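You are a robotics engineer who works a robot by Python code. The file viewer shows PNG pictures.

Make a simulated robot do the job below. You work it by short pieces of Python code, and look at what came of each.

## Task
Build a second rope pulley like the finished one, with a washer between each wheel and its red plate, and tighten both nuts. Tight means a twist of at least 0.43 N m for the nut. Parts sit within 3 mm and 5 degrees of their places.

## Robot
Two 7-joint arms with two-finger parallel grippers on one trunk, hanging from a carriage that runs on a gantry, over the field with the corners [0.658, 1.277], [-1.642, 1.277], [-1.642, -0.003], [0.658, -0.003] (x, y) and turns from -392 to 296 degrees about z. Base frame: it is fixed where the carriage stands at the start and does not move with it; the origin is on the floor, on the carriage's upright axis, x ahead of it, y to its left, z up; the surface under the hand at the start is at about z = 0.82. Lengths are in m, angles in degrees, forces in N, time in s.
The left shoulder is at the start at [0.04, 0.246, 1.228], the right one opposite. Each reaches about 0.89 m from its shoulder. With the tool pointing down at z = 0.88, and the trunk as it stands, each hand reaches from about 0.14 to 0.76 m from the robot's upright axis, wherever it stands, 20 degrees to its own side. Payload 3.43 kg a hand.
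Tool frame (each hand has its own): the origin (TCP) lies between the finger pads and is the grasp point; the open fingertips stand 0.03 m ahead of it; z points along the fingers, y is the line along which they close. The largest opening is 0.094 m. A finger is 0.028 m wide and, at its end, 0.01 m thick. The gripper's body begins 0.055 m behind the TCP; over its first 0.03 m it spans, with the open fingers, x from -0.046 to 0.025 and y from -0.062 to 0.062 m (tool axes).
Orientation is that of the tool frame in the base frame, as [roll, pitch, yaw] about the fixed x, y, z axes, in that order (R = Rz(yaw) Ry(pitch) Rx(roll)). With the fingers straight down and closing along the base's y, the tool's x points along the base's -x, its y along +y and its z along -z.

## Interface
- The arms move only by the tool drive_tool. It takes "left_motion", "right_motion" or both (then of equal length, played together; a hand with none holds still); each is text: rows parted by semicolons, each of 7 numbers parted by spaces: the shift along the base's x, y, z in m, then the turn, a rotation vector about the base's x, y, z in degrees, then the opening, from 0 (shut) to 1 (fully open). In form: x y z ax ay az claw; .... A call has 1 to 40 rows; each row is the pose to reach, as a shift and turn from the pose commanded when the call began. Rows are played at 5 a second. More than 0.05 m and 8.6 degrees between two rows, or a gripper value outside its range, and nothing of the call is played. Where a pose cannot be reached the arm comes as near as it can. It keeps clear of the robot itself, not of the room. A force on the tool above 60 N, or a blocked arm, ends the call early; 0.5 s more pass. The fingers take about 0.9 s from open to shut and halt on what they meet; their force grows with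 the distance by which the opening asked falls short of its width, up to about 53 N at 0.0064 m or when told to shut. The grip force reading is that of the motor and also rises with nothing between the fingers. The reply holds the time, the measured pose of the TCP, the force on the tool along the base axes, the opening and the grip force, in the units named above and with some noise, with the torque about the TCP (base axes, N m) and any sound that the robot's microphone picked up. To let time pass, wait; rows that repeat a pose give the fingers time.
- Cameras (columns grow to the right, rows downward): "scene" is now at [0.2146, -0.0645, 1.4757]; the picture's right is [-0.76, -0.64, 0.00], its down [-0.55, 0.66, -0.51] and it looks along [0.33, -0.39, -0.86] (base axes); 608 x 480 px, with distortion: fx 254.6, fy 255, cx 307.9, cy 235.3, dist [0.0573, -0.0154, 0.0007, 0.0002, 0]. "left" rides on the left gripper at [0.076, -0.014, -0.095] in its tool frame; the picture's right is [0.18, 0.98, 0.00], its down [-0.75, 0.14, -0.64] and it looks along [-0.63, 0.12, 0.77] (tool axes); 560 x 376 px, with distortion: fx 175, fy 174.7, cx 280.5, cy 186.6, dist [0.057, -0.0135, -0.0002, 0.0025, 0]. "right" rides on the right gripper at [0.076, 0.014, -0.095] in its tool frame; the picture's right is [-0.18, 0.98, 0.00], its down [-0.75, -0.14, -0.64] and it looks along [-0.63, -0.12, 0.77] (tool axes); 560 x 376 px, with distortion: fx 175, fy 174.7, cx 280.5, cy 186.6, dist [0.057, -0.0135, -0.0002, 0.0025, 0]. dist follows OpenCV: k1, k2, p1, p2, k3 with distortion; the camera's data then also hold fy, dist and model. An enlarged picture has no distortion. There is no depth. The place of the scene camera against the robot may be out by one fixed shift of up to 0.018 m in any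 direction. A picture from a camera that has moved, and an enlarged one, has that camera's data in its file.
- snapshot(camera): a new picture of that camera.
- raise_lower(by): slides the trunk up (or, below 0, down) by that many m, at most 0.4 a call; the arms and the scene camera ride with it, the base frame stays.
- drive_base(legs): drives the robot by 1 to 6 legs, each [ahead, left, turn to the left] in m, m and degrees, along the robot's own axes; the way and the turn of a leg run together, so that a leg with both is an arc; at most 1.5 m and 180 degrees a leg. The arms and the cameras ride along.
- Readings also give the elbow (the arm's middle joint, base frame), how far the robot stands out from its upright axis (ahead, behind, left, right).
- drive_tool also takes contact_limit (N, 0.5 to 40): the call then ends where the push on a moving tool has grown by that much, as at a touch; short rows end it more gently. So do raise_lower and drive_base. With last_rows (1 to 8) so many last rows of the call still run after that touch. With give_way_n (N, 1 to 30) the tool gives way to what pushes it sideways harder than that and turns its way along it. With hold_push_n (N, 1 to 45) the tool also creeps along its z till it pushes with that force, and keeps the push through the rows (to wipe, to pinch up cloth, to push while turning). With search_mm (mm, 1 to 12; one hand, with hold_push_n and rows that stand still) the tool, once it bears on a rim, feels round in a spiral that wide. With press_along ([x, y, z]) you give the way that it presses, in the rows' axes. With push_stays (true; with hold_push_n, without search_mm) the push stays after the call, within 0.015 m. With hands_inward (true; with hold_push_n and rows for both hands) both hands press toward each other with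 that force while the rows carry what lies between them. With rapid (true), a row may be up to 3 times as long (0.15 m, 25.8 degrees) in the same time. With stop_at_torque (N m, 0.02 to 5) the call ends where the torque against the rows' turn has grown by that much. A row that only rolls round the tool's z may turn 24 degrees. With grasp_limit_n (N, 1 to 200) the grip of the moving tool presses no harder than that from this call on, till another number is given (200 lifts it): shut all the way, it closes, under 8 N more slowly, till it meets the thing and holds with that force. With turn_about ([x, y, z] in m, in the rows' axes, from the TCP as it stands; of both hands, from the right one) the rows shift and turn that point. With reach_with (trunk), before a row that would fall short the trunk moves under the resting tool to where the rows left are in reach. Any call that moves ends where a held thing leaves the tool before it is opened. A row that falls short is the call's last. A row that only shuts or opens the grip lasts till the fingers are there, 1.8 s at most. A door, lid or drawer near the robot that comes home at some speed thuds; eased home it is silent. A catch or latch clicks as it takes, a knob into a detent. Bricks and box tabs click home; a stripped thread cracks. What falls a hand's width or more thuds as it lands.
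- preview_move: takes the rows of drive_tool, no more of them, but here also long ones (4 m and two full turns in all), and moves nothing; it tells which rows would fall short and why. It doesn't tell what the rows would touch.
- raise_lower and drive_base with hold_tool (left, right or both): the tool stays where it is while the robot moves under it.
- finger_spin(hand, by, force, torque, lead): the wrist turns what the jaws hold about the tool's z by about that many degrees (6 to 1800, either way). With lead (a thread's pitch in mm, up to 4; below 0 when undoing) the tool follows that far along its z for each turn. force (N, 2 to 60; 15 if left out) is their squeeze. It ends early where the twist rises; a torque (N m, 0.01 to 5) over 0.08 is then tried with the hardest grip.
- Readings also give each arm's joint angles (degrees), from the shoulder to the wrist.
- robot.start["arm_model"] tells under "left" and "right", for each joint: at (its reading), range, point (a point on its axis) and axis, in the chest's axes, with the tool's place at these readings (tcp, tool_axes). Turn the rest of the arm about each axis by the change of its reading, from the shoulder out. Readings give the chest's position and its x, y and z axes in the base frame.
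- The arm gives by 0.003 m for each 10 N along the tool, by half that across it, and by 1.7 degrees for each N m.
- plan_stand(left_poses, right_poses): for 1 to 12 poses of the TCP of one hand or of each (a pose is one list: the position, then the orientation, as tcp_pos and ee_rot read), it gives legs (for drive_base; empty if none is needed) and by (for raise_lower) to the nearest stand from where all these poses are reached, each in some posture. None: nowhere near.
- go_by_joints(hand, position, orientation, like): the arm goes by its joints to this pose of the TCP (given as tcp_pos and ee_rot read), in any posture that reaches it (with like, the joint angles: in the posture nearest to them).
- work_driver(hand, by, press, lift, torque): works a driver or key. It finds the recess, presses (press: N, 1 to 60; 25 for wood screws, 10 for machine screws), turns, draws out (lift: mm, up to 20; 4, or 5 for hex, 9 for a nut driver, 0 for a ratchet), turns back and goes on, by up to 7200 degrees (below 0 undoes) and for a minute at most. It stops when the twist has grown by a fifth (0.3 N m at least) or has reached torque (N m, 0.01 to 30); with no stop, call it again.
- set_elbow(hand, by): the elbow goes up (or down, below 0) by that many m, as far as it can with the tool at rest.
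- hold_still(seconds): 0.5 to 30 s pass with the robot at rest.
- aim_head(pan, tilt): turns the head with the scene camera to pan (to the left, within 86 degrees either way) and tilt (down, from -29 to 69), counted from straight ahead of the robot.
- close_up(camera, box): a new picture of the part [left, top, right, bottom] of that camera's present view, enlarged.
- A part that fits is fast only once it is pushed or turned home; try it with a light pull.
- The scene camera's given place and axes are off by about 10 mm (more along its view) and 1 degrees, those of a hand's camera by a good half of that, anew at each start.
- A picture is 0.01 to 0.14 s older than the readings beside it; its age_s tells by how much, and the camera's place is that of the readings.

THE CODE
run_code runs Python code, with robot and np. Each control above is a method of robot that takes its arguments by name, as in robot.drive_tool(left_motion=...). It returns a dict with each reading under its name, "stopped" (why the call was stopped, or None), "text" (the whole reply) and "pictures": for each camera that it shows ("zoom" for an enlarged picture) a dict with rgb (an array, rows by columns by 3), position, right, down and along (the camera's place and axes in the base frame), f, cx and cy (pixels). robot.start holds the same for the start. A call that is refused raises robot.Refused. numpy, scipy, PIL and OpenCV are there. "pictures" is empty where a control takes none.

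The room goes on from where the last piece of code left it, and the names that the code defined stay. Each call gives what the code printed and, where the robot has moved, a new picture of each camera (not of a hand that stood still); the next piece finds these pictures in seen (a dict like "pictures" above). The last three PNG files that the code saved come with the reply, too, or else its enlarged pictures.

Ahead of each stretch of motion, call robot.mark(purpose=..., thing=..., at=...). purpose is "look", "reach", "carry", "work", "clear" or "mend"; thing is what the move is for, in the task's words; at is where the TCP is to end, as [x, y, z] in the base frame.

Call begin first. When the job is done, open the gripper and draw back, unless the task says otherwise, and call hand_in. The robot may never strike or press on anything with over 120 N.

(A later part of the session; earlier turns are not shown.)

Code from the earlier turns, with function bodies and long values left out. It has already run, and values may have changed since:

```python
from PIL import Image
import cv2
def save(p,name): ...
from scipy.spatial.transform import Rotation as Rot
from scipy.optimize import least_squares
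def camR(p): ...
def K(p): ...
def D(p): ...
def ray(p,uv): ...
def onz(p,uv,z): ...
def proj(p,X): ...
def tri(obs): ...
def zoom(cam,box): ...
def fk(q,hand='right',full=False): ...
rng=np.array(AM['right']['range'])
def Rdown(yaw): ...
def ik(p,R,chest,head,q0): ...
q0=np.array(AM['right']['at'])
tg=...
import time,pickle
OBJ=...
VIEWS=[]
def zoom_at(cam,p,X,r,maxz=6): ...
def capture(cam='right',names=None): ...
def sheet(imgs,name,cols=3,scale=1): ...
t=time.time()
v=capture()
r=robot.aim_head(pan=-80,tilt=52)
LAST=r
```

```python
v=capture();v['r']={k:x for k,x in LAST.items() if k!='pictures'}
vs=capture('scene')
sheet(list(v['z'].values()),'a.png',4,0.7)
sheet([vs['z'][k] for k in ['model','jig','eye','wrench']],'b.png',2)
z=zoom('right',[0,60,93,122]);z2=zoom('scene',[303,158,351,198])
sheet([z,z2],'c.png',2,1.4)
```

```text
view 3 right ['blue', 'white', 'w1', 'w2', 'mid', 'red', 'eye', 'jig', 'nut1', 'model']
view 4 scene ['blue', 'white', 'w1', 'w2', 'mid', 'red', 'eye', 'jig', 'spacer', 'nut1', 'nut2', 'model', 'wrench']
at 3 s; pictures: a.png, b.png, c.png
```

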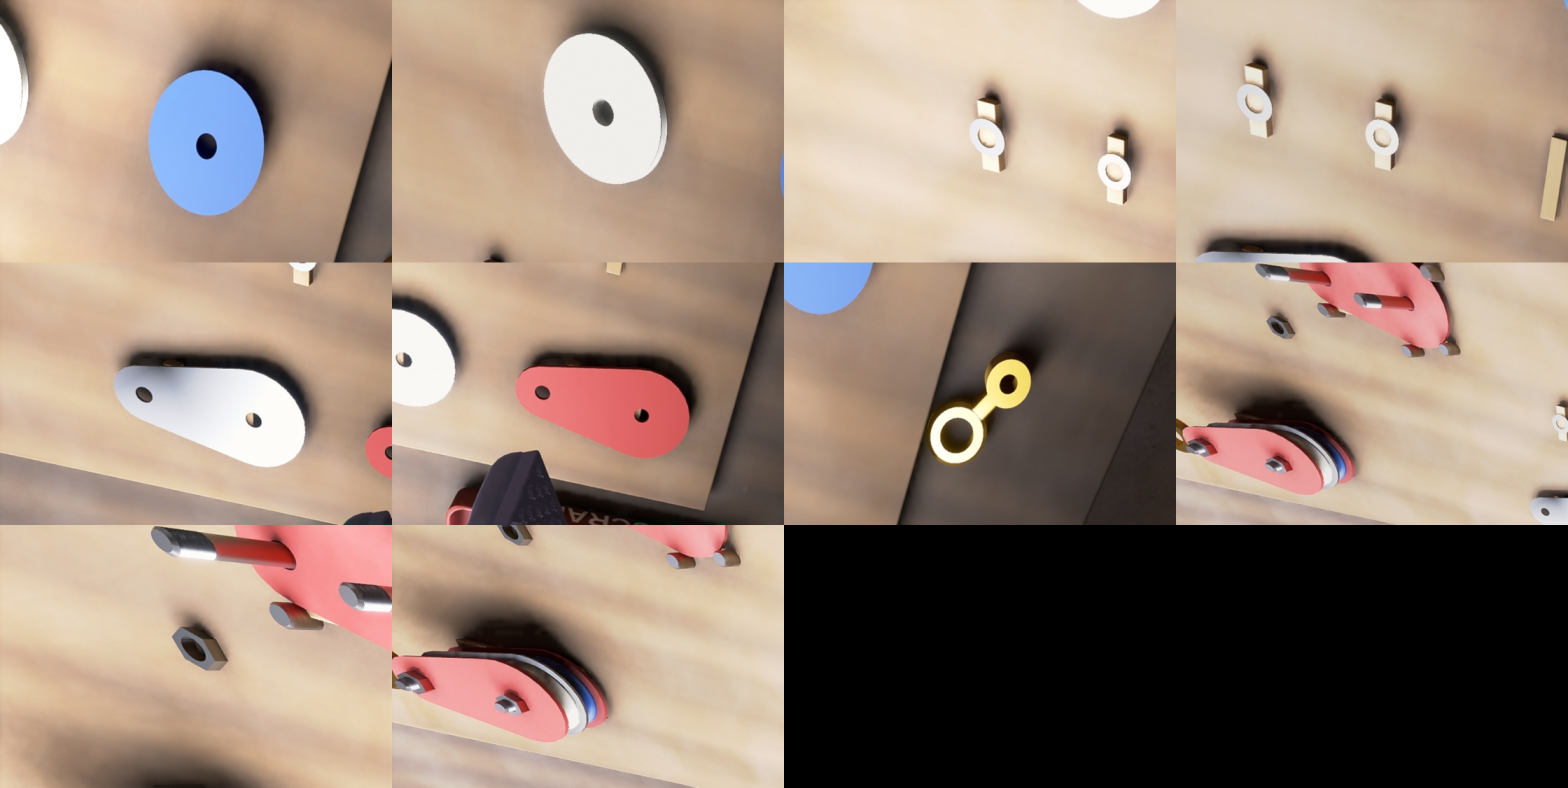

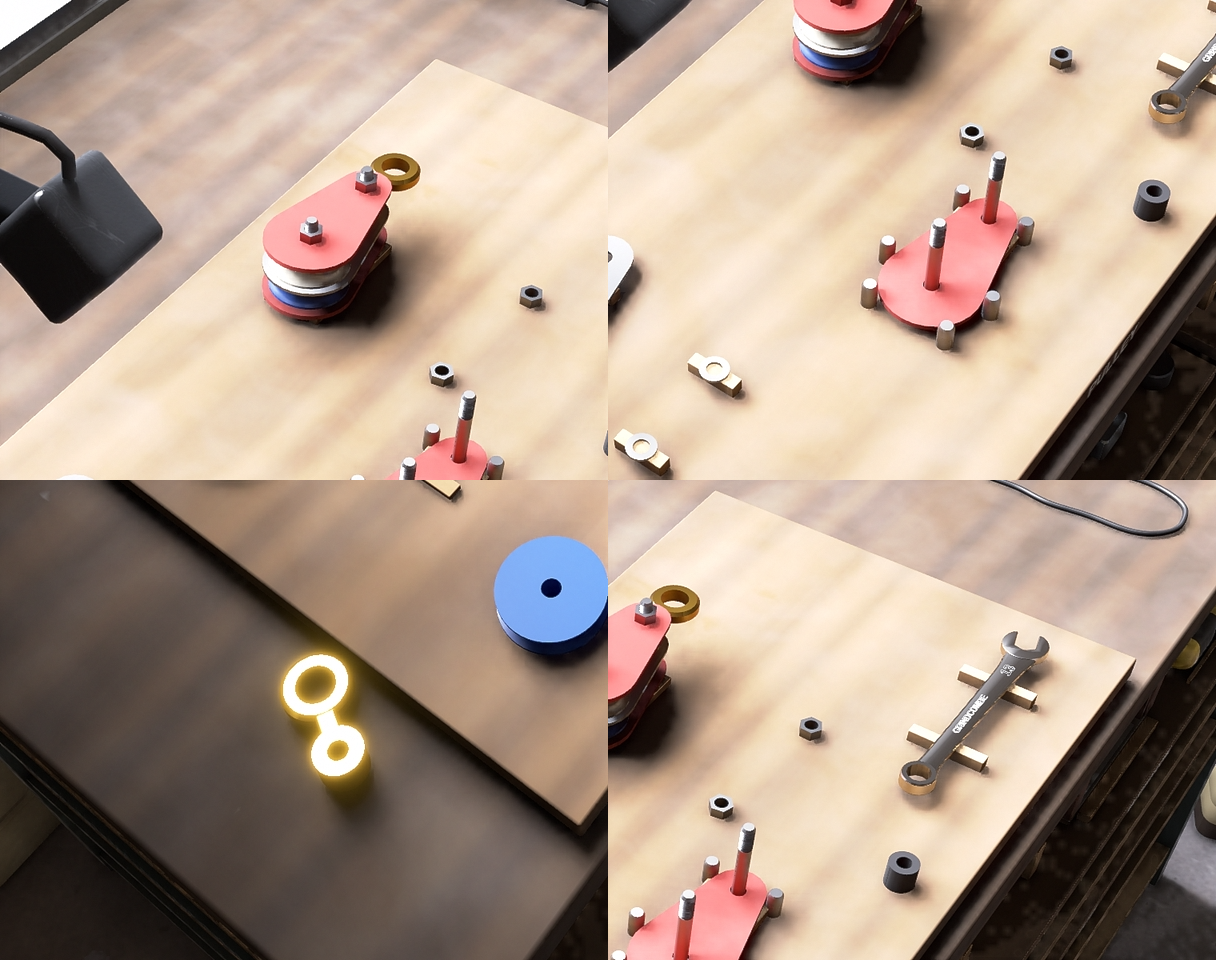

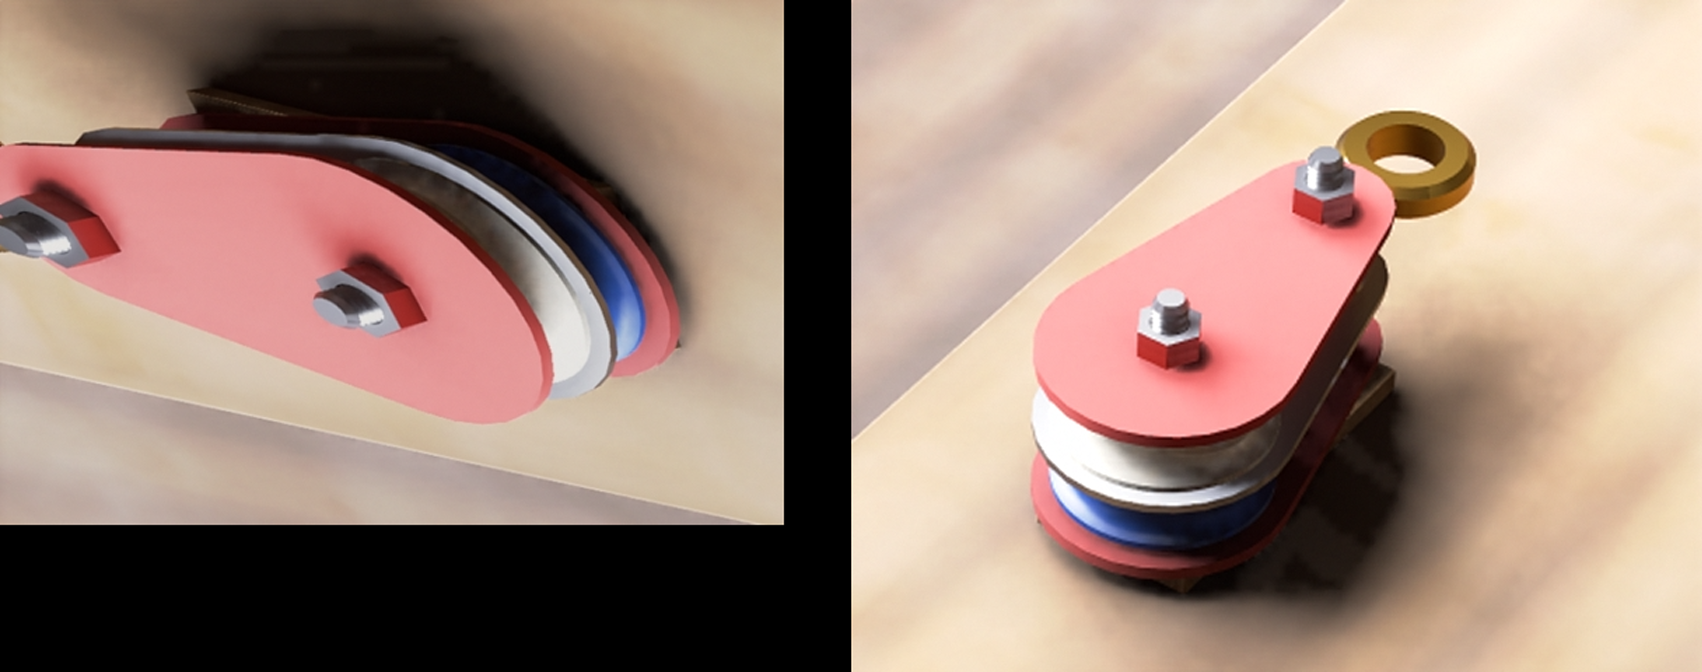

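```python
def st(r):
    global LAST
    LAST=r
    print('t',r.get('clock'),'pos',r['right_tcp_pos'],'rot',r['right_ee_rot'],'F',r['right_ft_force'],'T',r['right_ft_torque'],'w',r['right_gripper_width'],'gf',r['right_finger_force'],'\n  q',r['right_joint angles'],'chest',r['chest position'],'stopped:',r['stopped'])
    known=('clock','left_','right_tcp','right_ee','right_ft_force:','right_ft_torque:','right_gripper','right_finger','right_joint','right_elbow','trunk travel','robot x','stands','chest','head pan')
    for l in r['text'].splitlines():
        if not l.startswith(known): print('  >',l)
    return r
def pose(r=None):
    r=r or LAST
    return np.array(r['right_tcp_pos']),Rot.from_euler('xyz',r['right_ee_rot'],degrees=True).as_matrix()
OPEN=[1.0];WMAX=0.094
def rowtxt(rows): return '; '.join(' '.join('%.5f'%x for x in r) for r in rows)
def plan(wps,R=None,width=None,v=0.2,w=35,blend=0.03,rot_span=(0,1),op_span=(0,1),minrows=2):
    p0,R0=pose()
    pts=[p0]+[np.array(x,float) for x in wps]
    path=[pts[0]]
    for i in range(1,len(pts)-1):
        a,b,c=pts[i-1],pts[i],pts[i+1]
        d1=min(blend,np.linalg.norm(a-b)*.5);d2=min(blend,np.linalg.norm(c-b)*.5)
        s=b+(a-b)/np.linalg.norm(a-b)*d1;e=b+(c-b)/np.linalg.norm(c-b)*d2
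        for t in np.linspace(0,1,12): path.append((1-t)**2*s+2*t*(1-t)*b+t*t*e)
    path.append(pts[-1]);path=np.array(path)
    L=np.r_[0,np.cumsum(np.linalg.norm(np.diff(path,axis=0),axis=1))]
    rv=np.zeros(3) if R is None else np.degrees(Rot.from_matrix(R@R0.T).as_rotvec())
    o0=OPEN[0];o1=o0 if width is None else float(np.clip(width/WMAX,0,1))
    n=minrows
    while True:
        t=np.arange(1,n+1)/n;s=0.35*t+0.65*(3*t*t-2*t**3)
        P=np.array([np.interp(s*L[-1],L,path[:,k]) for k in range(3)]).T-p0
        sr=np.clip((s-rot_span[0])/(rot_span[1]-rot_span[0]),0,1);so=np.clip((s-op_span[0])/(op_span[1]-op_span[0]),0,1)
        rows=np.c_[P,sr[:,None]*rv,o0+(o1-o0)*so]
        d=np.diff(np.vstack([np.zeros(7),rows]),axis=0)
        if (np.linalg.norm(d[:,:3],axis=1).max()<=v/5 and np.linalg.norm(d[:,3:6],axis=1).max()<=w/5) or n>=40: break
        n+=1
    return rows
def go(wps,R=None,width=None,preview=False,kw={},**k):
    rows=plan(wps,R,width,**k)
    if preview:
        print(len(rows),robot.preview_move(right_motion=rowtxt(rows))['text']);return
    r=robot.drive_tool(right_motion=rowtxt(rows),**kw);OPEN[0]=rows[-1,6];return st(r)
def cap(names=None,cam='right'):
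    v=capture(cam,names);v['r']={k:x for k,x in LAST.items() if k!='pictures'};return v
def gam(p,g=0.55): return (255*((p['rgb'] if isinstance(p,dict) else p)/255.)**g).astype(np.uint8)
F0a=zoom('right',[180,145,273,207]);F0b=zoom('right',[325,122,418,184]);F0r=VIEWS[3]['r']
sheet([gam(F0a),gam(F0b)],'a.png',2,1.5)
for v in (VIEWS[0],VIEWS[3]):
    p,R=pose(v['r']);print(R.T@(v['full']['position']-p),(R.T@camR(v['full'])).T)
go([[0.5315,-0.369,1.0]],Rdown(180),0.05,preview=True)
```

```text
[ 0.0756  0.0137 -0.0969] [[-0.1836  0.983   0.0004]
 [-0.7544 -0.1406 -0.6412]
 [-0.6303 -0.1181  0.7673]]
[ 0.0752  0.0154 -0.0958] [[-0.183   0.9831 -0.0017]
 [-0.7518 -0.1411 -0.6441]
 [-0.6335 -0.1166  0.7649]]
9 every row is in reach
at 3 s; pictures: scene, a.png
```

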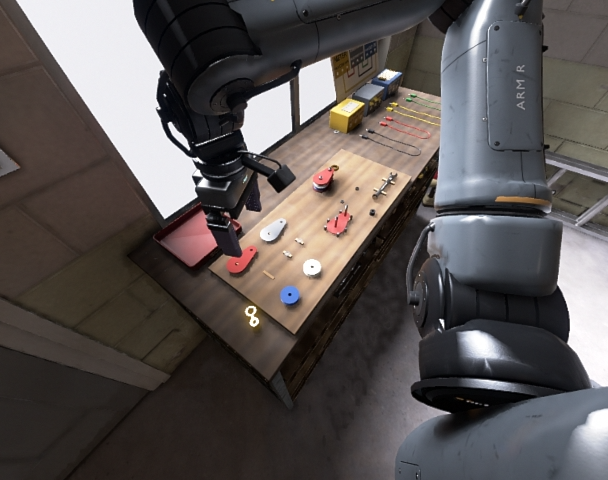

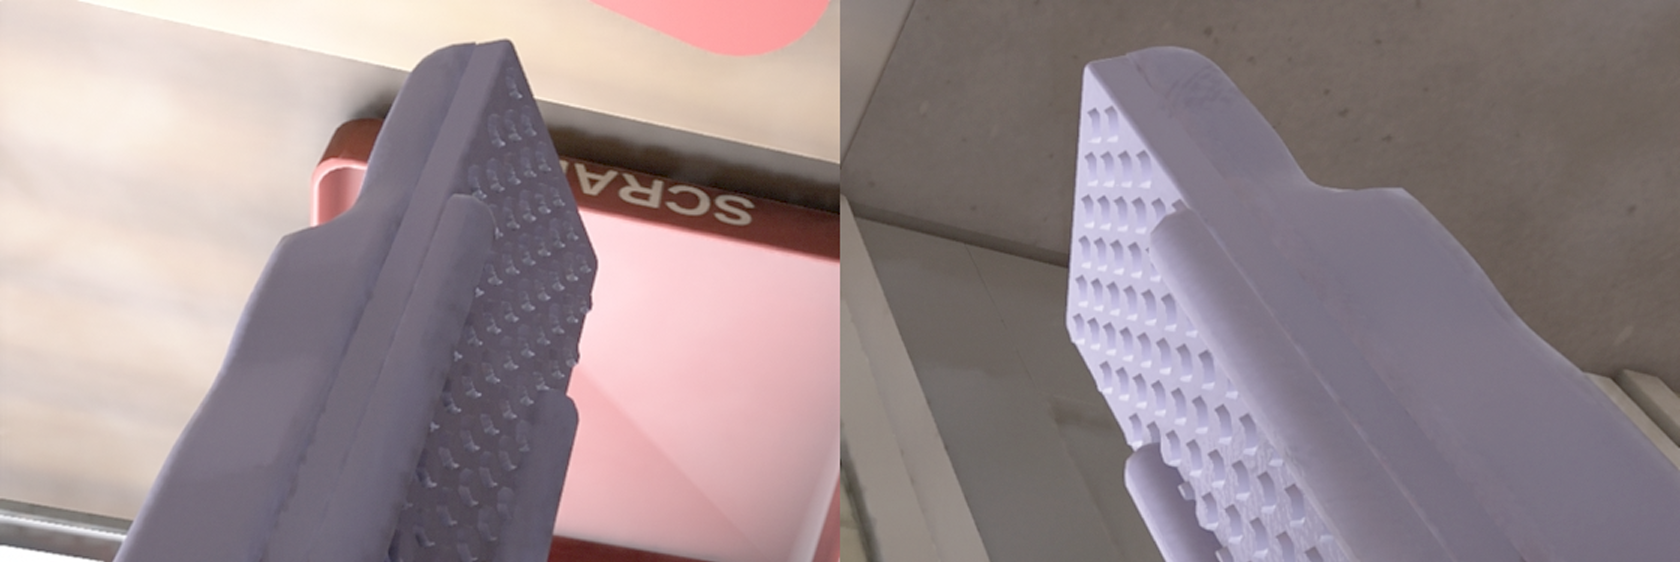

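```python
for p in [VIEWS[3]['full']]+list(VIEWS[3]['z'].values())[:3]+[F0a,F0b,robot.snapshot(camera='right')['pictures']['right']]:
    print(p['position'],p['right'],p['down'],p['along'],p['age_s'])
print(LAST['pictures'].keys(),seen.keys())
for k,p in LAST['pictures'].items(): print(k,p['position'],p['right'],p['down'],p['along'])
for r in (VIEWS[0]['r'],LAST):
    a,b=fk(r['right_joint angles']);C=np.array(r['chest axes']).T;print(C@a+r['chest position'],r['right_tcp_pos'],Rot.from_matrix(C@b).as_euler('xyz',degrees=True),r['right_ee_rot'])
pl=robot.snapshot(camera='left')['pictures']['left']
Rl=Rot.from_euler('xyz',LAST['left_ee_rot'],degrees=True).as_matrix();print(Rl.T@(pl['position']-LAST['left_tcp_pos']),(Rl.T@camR(pl)).T)
```

```text
[ 0.424  -0.1973  1.2547] [-0.2496  0.9684  0.0014] [0.742  0.1903 0.6428] [ 0.6222  0.1615 -0.766 ] 0.025
[ 0.424  -0.1973  1.2547] [-0.2496  0.9684  0.0014] [0.742  0.1903 0.6428] [ 0.6222  0.1615 -0.766 ] 0.025
[ 0.424  -0.1973  1.2547] [-0.2496  0.9684  0.0014] [0.742  0.1903 0.6428] [ 0.6222  0.1615 -0.766 ] 0.025
[ 0.424  -0.1973  1.2547] [-0.2496  0.9684  0.0014] [0.742  0.1903 0.6428] [ 0.6222  0.1615 -0.766 ] 0.025
[ 0.424  -0.1973  1.2547] [-0.2496  0.9684  0.0014] [0.742  0.1903 0.6428] [ 0.6222  0.1615 -0.766 ] 0.025
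[ 0.424  -0.1973  1.2547] [-0.2496  0.9684  0.0014] [0.742  0.1903 0.6428] [ 0.6222  0.1615 -0.766 ] 0.025
[ 0.424  -0.1973  1.2547] [-0.2496  0.9684  0.0014] [0.742  0.1903 0.6428] [ 0.6222  0.1615 -0.766 ] 0.025
dict_keys([]) dict_keys(['scene', 'right', 'left'])
[ 0.3547 -0.3689  1.1582] [0.3557, -0.3685, 1.1582] [179.9572  -0.0186 179.9852] [-180.0, 0.0, -180.0]
[ 0.4981 -0.1802  1.1584] [0.4985, -0.1796, 1.1588] [ 179.9572   -0.0186 -154.9899] [-180.0, -0.1, -155.0]
[ 0.0769 -0.014  -0.0945] [[ 0.1853  0.9827  0.    ]
 [-0.7535  0.1421 -0.6419]
 [-0.6308  0.1189  0.7668]]
at 3 s; pictures: none, as the robot has not moved
```

```python
robot.mark(purpose='reach',thing='washer',at=[0.5315,-0.3692,0.87])
go([[0.5315,-0.365,1.0]],Rdown(180),0.06)
v=cap()
sheet(list(v['z'].values()),'a.png',4,0.7)
```

```text
t 5.7 pos [0.5322, -0.365, 1.0003] rot [-179.6, 0.1, 180.0] F [-0.1, 0.2, -0.2] T [0.0, -0.02, -0.02] w 0.0589 gf 0.2 
  q [10.9, 118.2, -29.1, 116.1, -63.0, 17.4, 135.5] chest [0.0197, 0.0043, 1.2284] stopped: None
  > right joints allow a turn about the tool's z of: [40.0, -320.0]
view 5 right ['white', 'w1', 'w2', 'mid', 'red', 'eye', 'jig', 'spacer', 'nut1', 'nut2', 'model']
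at 6 s; pictures: scene, right, a.png
```

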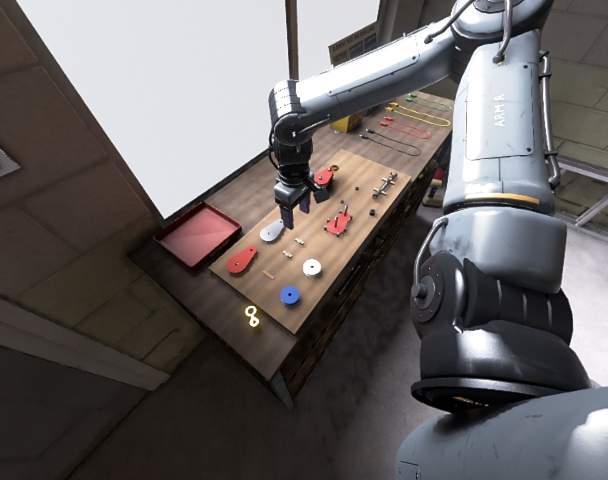

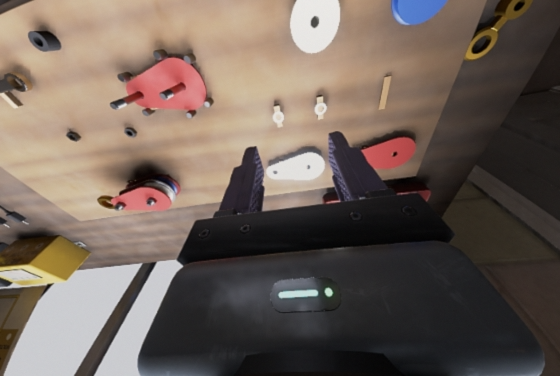

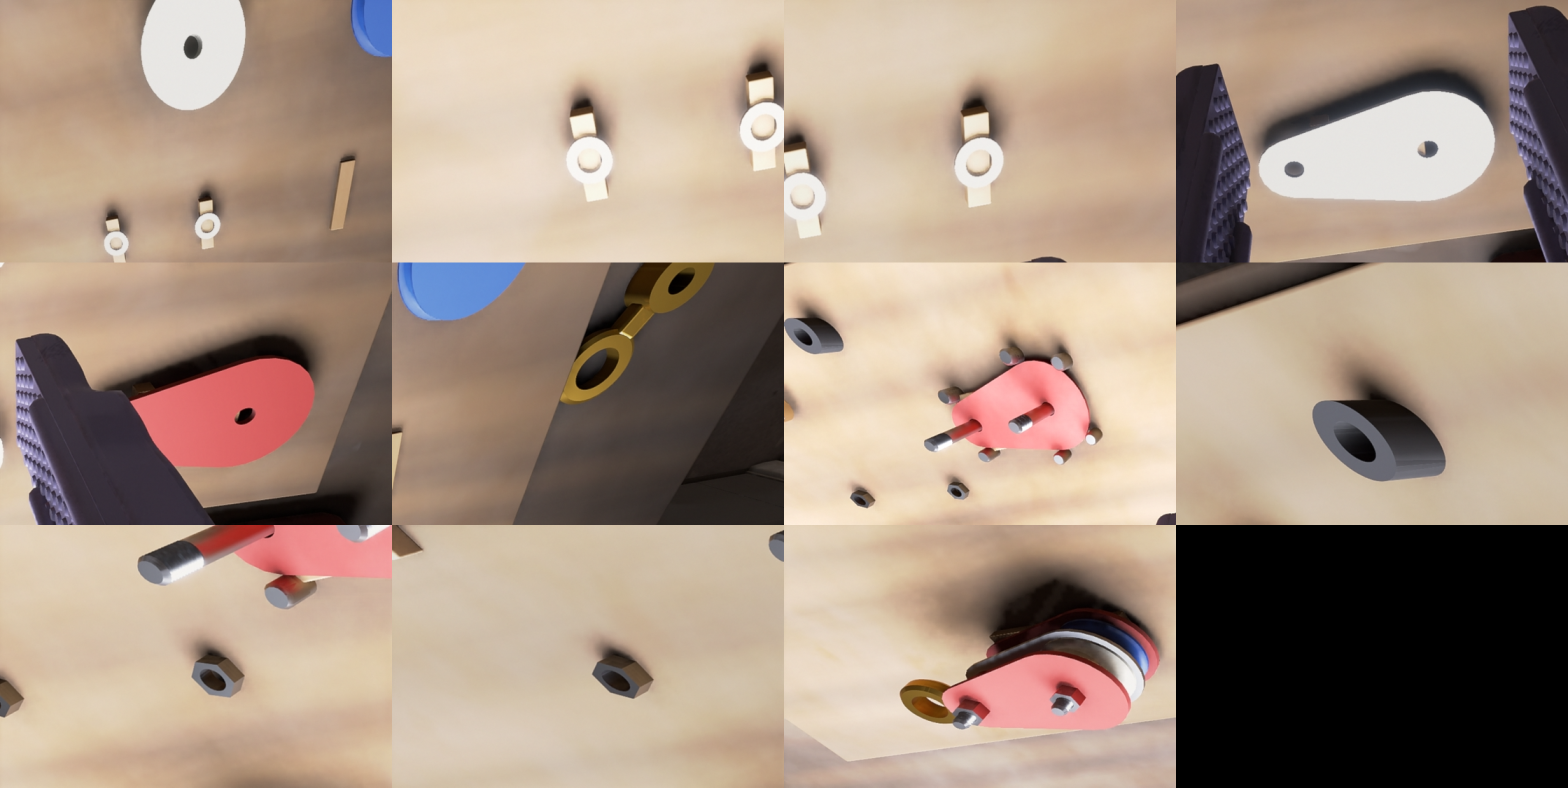

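```python
from scipy.ndimage import map_coordinates,gaussian_filter
F1a=zoom('right',[200,140,293,202]);F1b=zoom('right',[305,125,398,187]);F1r=VIEWS[5]['r']
def pick(vi,xy,cols=4,scale=0.7):
    x,y=np.array(xy)/scale;k=int(y//376)*cols+int(x//560);n=list(VIEWS[vi]['z'])[k];return n,(x%560,y%376)
PK={5:dict(white=(193,47),w1=(589,160),w2=(979,162),midB=(1294,169),midA=(1428,149),redA=(244,416),eyeR=(597,369),eyeH=(681,282),A=(1015,426),B=(931,443),p1=(1007,356),p2=(1058,363),p3=(1092,437),p4=(1060,458),p5=(985,456),p6=(944,396),spacer=(1354,440),nut1=(213,678),nut2=(616,680),mA=(1060,706),mB=(961,721)),
3:dict(blue=(206,146),white=(603,112),w1=(987,137),w2=(1382,137),midB=(143,394),midA=(253,420),redB=(542,392),redA=(641,415),eyeH=(1008,384),eyeR=(957,435),A=(1361,300),B=(1264,272),p3=(1446,350),p4=(1410,351),p5=(1325,310),p2=(1429,272),nut1=(192,648),mA=(503,704),mB=(402,683)),
0:dict(blue=(196,137),white=(589,135),w1=(980,133),w2=(1374,133),midB=(152,403),midA=(232,392),redB=(542,406),eyeH=(997,379),eyeR=(951,429),A=(1405,425),B=(1307,441),p1=(1385,341),p2=(1441,347),p3=(1464,414),p4=(1421,436),p6=(1304,377),spacer=(191,662),nut1=(586,657),nut2=(978,657))}
def nrm(p,uv):
    return cv2.undistortPointsIter(np.array([[uv]],float),K(p),D(p),None,None,(3,50,1e-9))[0,0]
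OBS={}  # (view,feature)->(normalized xy, sigma)
TILE={}
for vi,d in PK.items():
    for f,xy in d.items():
        n,uv=pick(vi,xy);OBS[vi,f]=(nrm(VIEWS[vi]['z'][n],uv),0.002);TILE[vi,f]=n
CAL=np.zeros(6);DV={};FEAT={}
def campose(vi,cal=None,dv=None):
    p=VIEWS[vi]['full'];cal=CAL if cal is None else cal;dv=DV.get(vi,np.zeros(6)) if dv is None else dv
    if '_R' not in VIEWS[vi]: VIEWS[vi]['_R']=camR(p)
    R=VIEWS[vi]['_R']
    return p['position']+R@cal[:3]+dv[:3],Rot.from_rotvec(dv[3:]).as_matrix()@R@Rot.from_rotvec(cal[3:]).as_matrix()
def cp(vi,tile):
    p=dict(VIEWS[vi]['z'][tile] if isinstance(tile,str) else tile);o,R=campose(vi);p['position']=o;p['right'],p['down'],p['along']=R.T;return p
def BA(calprior=None,extra=None,verbose=True):
    global CAL
    vs=sorted({k[0] for k in OBS});cnt={}
    for k in OBS: cnt[k[1]]=cnt.get(k[1],0)+1
    fs=[f for f in cnt if cnt[f]>=2]
    for f in fs:
        if f not in FEAT:
            A=np.zeros((3,3));b=np.zeros(3)
            for (vi,g),(n,s) in OBS.items():
                if g==f:
                    o,R=campose(vi);d=R@np.r_[n,1];d/=np.linalg.norm(d);M=np.eye(3)-np.outer(d,d);A+=M;b+=M@o
            FEAT[f]=np.linalg.solve(A,b)
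    x0=np.r_[CAL,np.concatenate([DV.get(v,np.zeros(6)) for v in vs]),np.concatenate([FEAT[f] for f in fs])]
    cm,cs=calprior or (np.zeros(6),np.r_[[.006]*3,[.012]*3])
    by={v:[(fs.index(f),n,s) for (vi,f),(n,s) in OBS.items() if vi==v and f in fs] for v in vs}
    by={v:(np.array([a[0] for a in l],int),np.array([np.r_[a[1],1]/np.linalg.norm(np.r_[a[1],1]) for a in l]).reshape(-1,3),np.array([a[2] for a in l])) for v,l in by.items()}
    def res(x,det=False):
        cal=x[:6];dv=x[6:6+6*len(vs)].reshape(-1,6);X=x[6+6*len(vs):].reshape(-1,3)
        out=[(cal-cm)/cs,(dv/np.r_[[.0006]*3,[.0015]*3]).ravel()];dd={}
        for i,v in enumerate(vs):
            o,R=campose(v,cal,dv[i]);idx,n,s=by[v];c=(X[idx]-o)@R;L=np.linalg.norm(c,axis=1)[:,None];e=c/L-n
            ee=e/s[:,None];m=np.linalg.norm(ee,axis=1)[:,None];ee=ee/(1+(m/3)**2)**.25
            out.append(ee.ravel())
            if det: dd[v]={fs[j]:round(float(np.linalg.norm(e[k])*L[k,0]*1000),2) for k,j in enumerate(idx)}
        if extra: out.append(extra(dict(zip(fs,X))))
        return dd if det else np.concatenate(out)
    s=least_squares(res,x0,x_scale=0.001,max_nfev=60);x=s.x;CAL=x[:6]
    sd=np.sqrt(np.diag(np.linalg.inv(s.jac.T@s.jac)))
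    for i,v in enumerate(vs): DV[v]=x[6+6*i:12+6*i]
    for j,f in enumerate(fs): FEAT[f]=x[6+6*len(vs)+3*j:][:3]
    print('cost',s.cost,'CAL',CAL[:3]*1000,np.degrees(CAL[3:]),'sd',sd[:3]*1000,np.degrees(sd[3:6]))
    if verbose:
        dd=res(x,True)
        for v in (vs if verbose is True else vs[-verbose:]): print(v,np.round(DV[v][:3]*1000,2),np.round(np.degrees(DV[v][3:]),2),dd[v])
        for j,f in enumerate(fs): print(f,FEAT[f],np.round(sd[6+6*len(vs)+3*j:][:3]*1000,1),end=' | ' if j%2==0 else '\n')
        print()
BA()
sheet([gam(F1a),gam(F1b)],'a.png',2,1.5)
```

```text
cost 10.694674415162895 CAL [-4.7612 -2.166  -1.8991] [-0.7531 -0.0771 -0.4971] sd [3.9731 4.6961 5.0931] [0.247  0.2533 0.3843]
0 [ 0.01 -0.01  0.05] [ 0.01 -0.03 -0.04] {'blue': 0.05, 'white': 0.5, 'w1': 0.5, 'w2': 0.29, 'midB': 0.86, 'midA': 0.81, 'redB': 0.47, 'eyeH': 0.33, 'eyeR': 0.32, 'A': 0.22, 'B': 0.98, 'p1': 0.55, 'p2': 0.66, 'p3': 0.25, 'p4': 1.08, 'p6': 0.61, 'spacer': 0.77, 'nut1': 0.45, 'nut2': 1.11}
3 [ 0.11 -0.06  0.04] [-0.   -0.    0.01] {'blue': 0.04, 'white': 0.31, 'w1': 0.19, 'w2': 0.08, 'midB': 0.29, 'midA': 0.28, 'redB': 0.33, 'redA': 0.1, 'eyeH': 0.24, 'eyeR': 0.13, 'A': 0.4, 'B': 0.97, 'p3': 0.85, 'p4': 0.96, 'p5': 0.0, 'p2': 1.94, 'nut1': 0.72, 'mA': 0.41, 'mB': 0.76}
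5 [-0.13  0.07 -0.09] [-0.01  0.03  0.04] {'white': 0.16, 'w1': 0.18, 'w2': 0.06, 'midB': 0.24, 'midA': 0.18, 'redA': 0.05, 'eyeR': 0.21, 'eyeH': 0.3, 'A': 0.09, 'B': 0.65, 'p1': 0.21, 'p2': 0.29, 'p3': 0.32, 'p4': 0.18, 'p5': 0.0, 'p6': 0.26, 'spacer': 0.39, 'nut1': 0.12, 'nut2': 0.58, 'mA': 0.17, 'mB': 0.34}
white [ 0.4526 -0.3211  0.8376] [3.6 3.4 6.5] | w1 [ 0.5415 -0.3768  0.8334] [4.1 3.9 6.8]
w2 [ 0.5409 -0.3162  0.8333] [4.  3.8 6.7] | midB [ 0.6366 -0.401   0.8349] [5.  4.4 7. ]
midA [ 0.6362 -0.3406  0.8348] [4.8 4.3 6.9] | redA [ 0.6352 -0.2001  0.8344] [4.4 4.4 6.8]
eyeR [ 0.5106 -0.1266  0.8147] [3.6 3.9 6.8] | eyeH [ 0.4802 -0.1108  0.8219] [3.5 3.8 6.8]
A [ 0.4813 -0.4912  0.884 ] [4.1 4.  6.5] | B [ 0.4815 -0.5516  0.8831] [4.3 4.2 6.6]
p1 [ 0.4481 -0.5004  0.839 ] [4.1 3.8 6.7] | p2 [ 0.4574 -0.4687  0.8389] [4.  3.8 6.7]
p3 [ 0.5051 -0.4671  0.8389] [4.1 4.  6.8] | p4 [ 0.515  -0.4987  0.8395] [4.3 4.2 6.9]
p5 [ 0.5023 -0.554   0.8428] [ 7.  22.2 27.8] | p6 [ 0.4609 -0.5569  0.8412] [4.3 4.1 6.7]
spacer [ 0.4154 -0.6204  0.8412] [4.5 4.1 6.7] | nut1 [ 0.5276 -0.6085  0.8315] [4.7 4.7 7. ]
nut2 [ 0.5194 -0.6998  0.8317] [5.1 5.2 7.2] | mA [ 0.6295 -0.6173  0.8844] [7.1 8.9 9.1]
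mB [ 0.6341 -0.6842  0.8806] [ 7.8 11.3  9.7] | blue [ 0.4493 -0.2166  0.8384] [3.6 3.4 7. ]
redB [ 0.6355 -0.2602  0.8344] [5.  4.3 7.4] |
at 6 s; pictures: a.png
```

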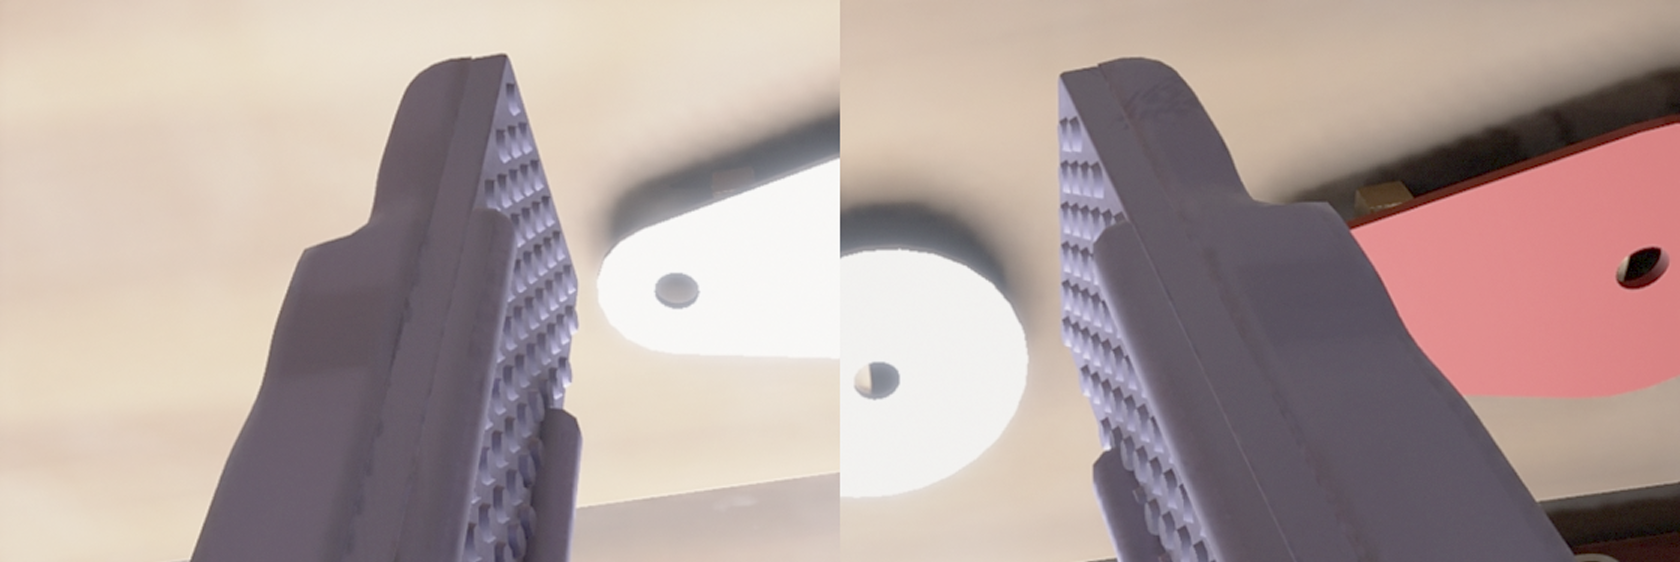

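```python
RN=camR({'right':[-0.1836,0.983,0],'down':[-0.754,-0.1408,-0.6416],'along':[-0.6307,-0.1178,0.767]});PN=np.array([0.076,0.014,-0.095])
def u15(x,y): return ((x+.5)/1.5-.5,(y+.5)/1.5-.5)
FO=[(F0a,u15(512,39),1,-1,.0942),(F0a,u15(599,268),-1,-1,.0942),(F0b,u15(246,63),1,1,.0942),(F0b,u15(225,329),-1,1,.0942),
(F1a,u15(506,53),1,-1,.0589),(F1a,u15(579,288),-1,-1,.0589),(F1b,u15(219,73),1,1,.0589),(F1b,u15(222,339),-1,1,.0589)]
def fres(x,rp,rs):
    cal=x[:6];hx,dl=x[6:8];o=PN+RN@cal[:3];R=RN@Rot.from_rotvec(cal[3:]).as_matrix();out=[]
    for p,uv,sx,sy,w in FO:
        c=(np.array([sx*hx,sy*(w/2+dl),0.03])-o)@R;out+=list((c[:2]/c[2]-nrm(p,uv))/0.0015)
    return np.r_[out,(cal[3:]-rp)/rs,cal[:3]/0.006]
for rs in (0.004,0.05):
    s=least_squares(fres,np.r_[CAL,0.013,0.001],args=(CAL[3:].copy(),rs),x_scale=.001)
    print(s.x[:3]*1000,np.degrees(s.x[3:6]),s.x[6:]*1000,'cam in tool',PN+RN@s.x[:3],'\n',np.round(s.fun,1),np.sqrt(np.diag(np.linalg.inv(s.jac.T@s.jac)))*1000)
G1=zoom('right',[175,205,268,267]);G2=zoom('right',[340,185,433,247]);G3=zoom('right',[160,130,470,338])
sheet([gam(G1),gam(G2)],'a.png',2,1.5);sheet([gam(G3,.45)],'b.png',1,2)
```

```text
[-10.8765   6.1062 -11.6321] [-0.727  -0.1944 -0.0498] [14.0355  0.9506] cam in tool [ 0.0807  0.0038 -0.1078] 
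 [-0.9 -0.6  0.2 -0.2 -0.1  0.7  0.7  1.8  0.5 -0.4  0.1  0.1 -0.3  0.4 -0.1 -1.8  0.1 -0.5  2.  -1.8  1.  -1.9] [0.6364 0.6686 1.4216 3.8896 3.6261 1.9334 0.1602 0.3631]
[-10.7932   5.5049 -11.7595] [-0.9353 -0.2429  0.068 ] [14.0644  0.9529] cam in tool [ 0.0812  0.004  -0.1076] 
 [-1.  -0.2  0.5  0.1 -0.1  0.3  0.7  1.4  0.3 -0.1  0.2  0.3 -0.4  0.2 -0.1 -2.  -0.1 -0.1  0.2 -1.8  0.9 -2. ] [ 1.65    2.675   1.5029 16.7395  9.5103  3.4678  0.2036  0.3636]
at 6 s; pictures: a.png, b.png
```

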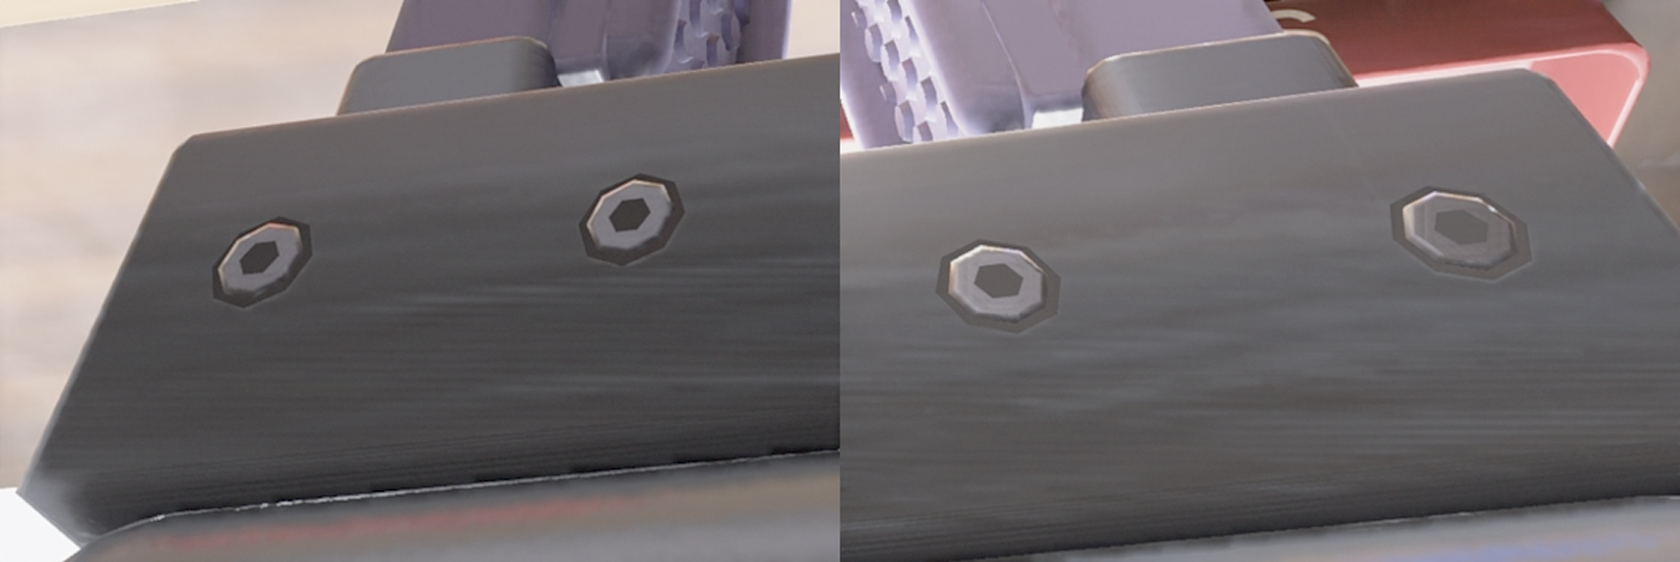

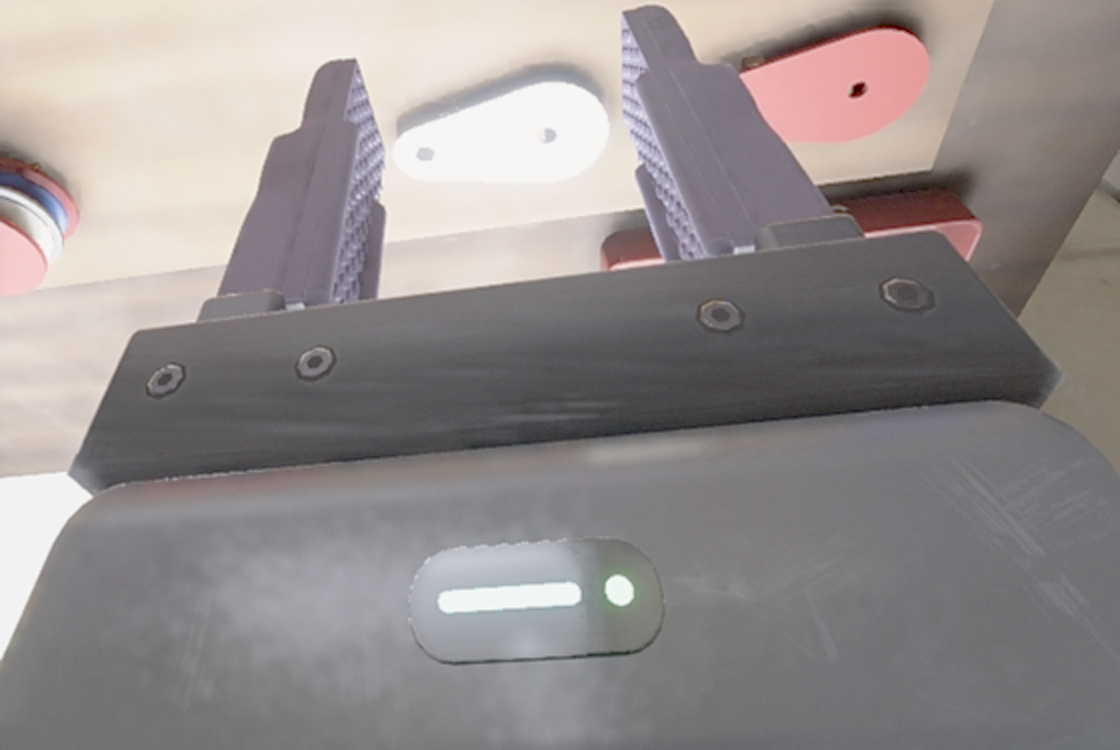

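```python
SO=[(G1,u15(260,257.5),-1,0),(G1,u15(630,215),-1,1),(G2,u15(158,281),1,1),(G2,u15(621,227),1,0)]
FOn=[(nrm(p,uv),sx,sy,w) for p,uv,sx,sy,w in FO];SOn=[(nrm(p,uv),s,k) for p,uv,s,k in SO]
def fres(x):
    cal=x[:6];hx,dl=x[6:8];o=PN+RN@cal[:3];R=RN@Rot.from_rotvec(cal[3:]).as_matrix();out=[]
    for n,sx,sy,w in FOn:
        c=(np.array([sx*hx,sy*(w/2+dl),0.03])-o)@R;out+=list((c[:2]/c[2]-n)/[0.0012,0.002])
    for n,sy,k in SOn:
        c=(np.array([0.025,sy*x[8+k],x[10]])-o)@R;out+=list((c[:2]/c[2]-n)/0.0008)
    return np.r_[out,cal[3:]/0.02,cal[:3]/0.012,(hx-.014)/.0002]
def fitfing():
    global CM,CW
    s=least_squares(fres,np.r_[CAL,0.014,0.001,.04,.02,-.06],x_scale=.001)
    C=np.linalg.inv(s.jac.T@s.jac)[:6,:6];CM=s.x[:6];CW=np.linalg.cholesky(np.linalg.inv(C)).T
    print(s.x[:3]*1000,np.degrees(s.x[3:6]),s.x[6:]*1000,'cam in tool',PN+RN@s.x[:3],'\n',np.round(s.fun,1))
fitfing()
import inspect
def rect(p,X,half,res,Rp=np.eye(3)):
    n=int(round(2*half/res));g=(np.arange(n)-(n-1)/2)*res
    # rows: +x downward, columns: +y to the right
    P=np.array(X)[None,None]+g[:,None,None]*Rp[:,0]+g[None,:,None]*Rp[:,1]
    c=(P-p['position'])@camR(p);u=(c[...,0]/c[...,2]*p['f']+p['cx']).astype(np.float32);v=(c[...,1]/c[...,2]*p.get('fy',p['f'])+p['cy']).astype(np.float32)
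    return cv2.remap(p['rgb'],u,v,cv2.INTER_CUBIC,borderMode=cv2.BORDER_REPLICATE)
def fitcircle(p,X,r,search=0.0012,dr=0.0005,arc=None,Rp=np.eye(3),fixr=False):
    dist=np.linalg.norm(np.array(X)-p['position']);res=max(dist/p['f']*0.5,r/150);half=r*1.25+search+dr+0.002
    im=rect(p,X,half,res,Rp);n=im.shape[0];c0=(n-1)/2
    f=gaussian_filter(np.sqrt(im.astype(np.float32)+5),(1.3,1.3,0));gy,gx=np.gradient(f,axis=(0,1))
    a=np.linspace(0,2*np.pi,72,endpoint=False) if arc is None else np.concatenate([np.radians(np.arange(s,e,4.)) for s,e in arc])
    ca,sa=np.cos(a),np.sin(a)
    def rg(cy,cx,rr):
        yy=(cy+rr*ca).astype(np.float32);xx=(cx+rr*sa).astype(np.float32);sh=yy.shape;yy=yy.reshape(-1,len(a));xx=xx.reshape(-1,len(a))
        g=cv2.remap(gy,xx,yy,cv2.INTER_LINEAR)*ca[:,None]+cv2.remap(gx,xx,yy,cv2.INTER_LINEAR)*sa[:,None]
        return np.linalg.norm(g,axis=-1).reshape(sh)
    s=np.arange(-search/res,search/res+.01,max(1,search/res/12));rs=np.arange((r-dr)/res,(r+dr)/res+.01,max(1,dr/res/8))
    Y,Xx,Rr=np.meshgrid(c0+s,c0+s,rs,indexing='ij');sc=np.sqrt(rg(Y[...,None],Xx[...,None],Rr[...,None])).mean(-1)
    k=np.unravel_index(sc.argmax(),sc.shape);x=np.array([Y[k],Xx[k],Rr[k]])
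    for it in range(2):
        o=np.arange(-3,3.01,.25);g=rg(x[0],x[1],(x[2]+o)[:,None]);g=gaussian_filter(g,(2,0),mode='nearest');j=g.argmax(0);w=g.max(0);ok=(j>0)&(j<len(o)-1)&(w>0.25*np.median(w))
        rr=x[2]+o[j];py=(x[0]+rr*ca)[ok];px=(x[1]+rr*sa)[ok]
        if ok.sum()<8: return None
        q=least_squares(lambda x:np.r_[np.hypot(py-x[0],px-x[1])-(r/res if fixr else x[2]),(x[2]-r/res)*(1 if fixr else 0)],x,loss='cauchy',f_scale=0.6);x=q.x
    inl=(np.abs(q.fun[:-1])<1.0).sum()/len(a)
    C=np.array(X)+(x[0]-c0)*res*Rp[:,0]+(x[1]-c0)*res*Rp[:,1]
    k=180/n;vis=cv2.resize(im,(180,180),interpolation=cv2.INTER_CUBIC)
    for t in a[::2]: cv2.circle(vis,(int(round((x[1]+x[2]*np.sin(t)+.5)*k-.5)),int(round((x[0]+x[2]*np.cos(t)+.5)*k-.5))),1,(0,255,0),-1)
    c=(C-p['position'])@camR(p)
    return dict(C=C,r=x[2]*res,inl=inl,vis=vis,n=c[:2]/c[2])
RAD=dict(blue=.025,white=.025,w1=.008,w2=.008,midA=.0045,midB=.0045,redA=.0045,redB=.0045,A=.003,B=.003,p1=.004,p2=.004,p3=.004,p4=.004,p5=.004,p6=.004,spacer=.01,nut1=.004,nut2=.004,mA=.003,mB=.003)
vis=[];FIT={}
for (vi,f),t in TILE.items():
    if f not in RAD: continue
    p=cp(vi,t);o,R=campose(vi);d=R@np.r_[OBS[vi,f][0],1];X=o+d*(FEAT[f][2]-o[2])/d[2]
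    e=fitcircle(p,X,RAD[f],0.001,0.0012 if RAD[f]>.009 else .0005)
    if e is None: continue
    FIT[vi,f]=e;cv2.putText(e['vis'],'%d %s %.2f %.2f'%(vi,f,e['r']*1000,e['inl']),(2,12),0,.42,(0,0,255),1);vis.append(e['vis'])
sheet(vis,'a.png',9)
```

```text
[-10.9978   6.8302 -12.2608] [-0.5079 -0.1875  0.0189] [ 14.0481   1.1337  39.4284  21.6251 -65.3852] cam in tool [ 0.0806  0.0037 -0.1088] 
 [-0.8 -0.2  0.5 -0.  -0.5  0.4  0.7  1.   0.5 -0.1 -0.1  0.2 -0.2  0.2  0.2 -1.6 -0.3  0.2  0.3 -0.2  0.2 -0.2 -0.2  0.1 -0.4 -0.2  0.  -0.9  0.6
 -1.   0.2]
at 6 s; pictures: a.png
```

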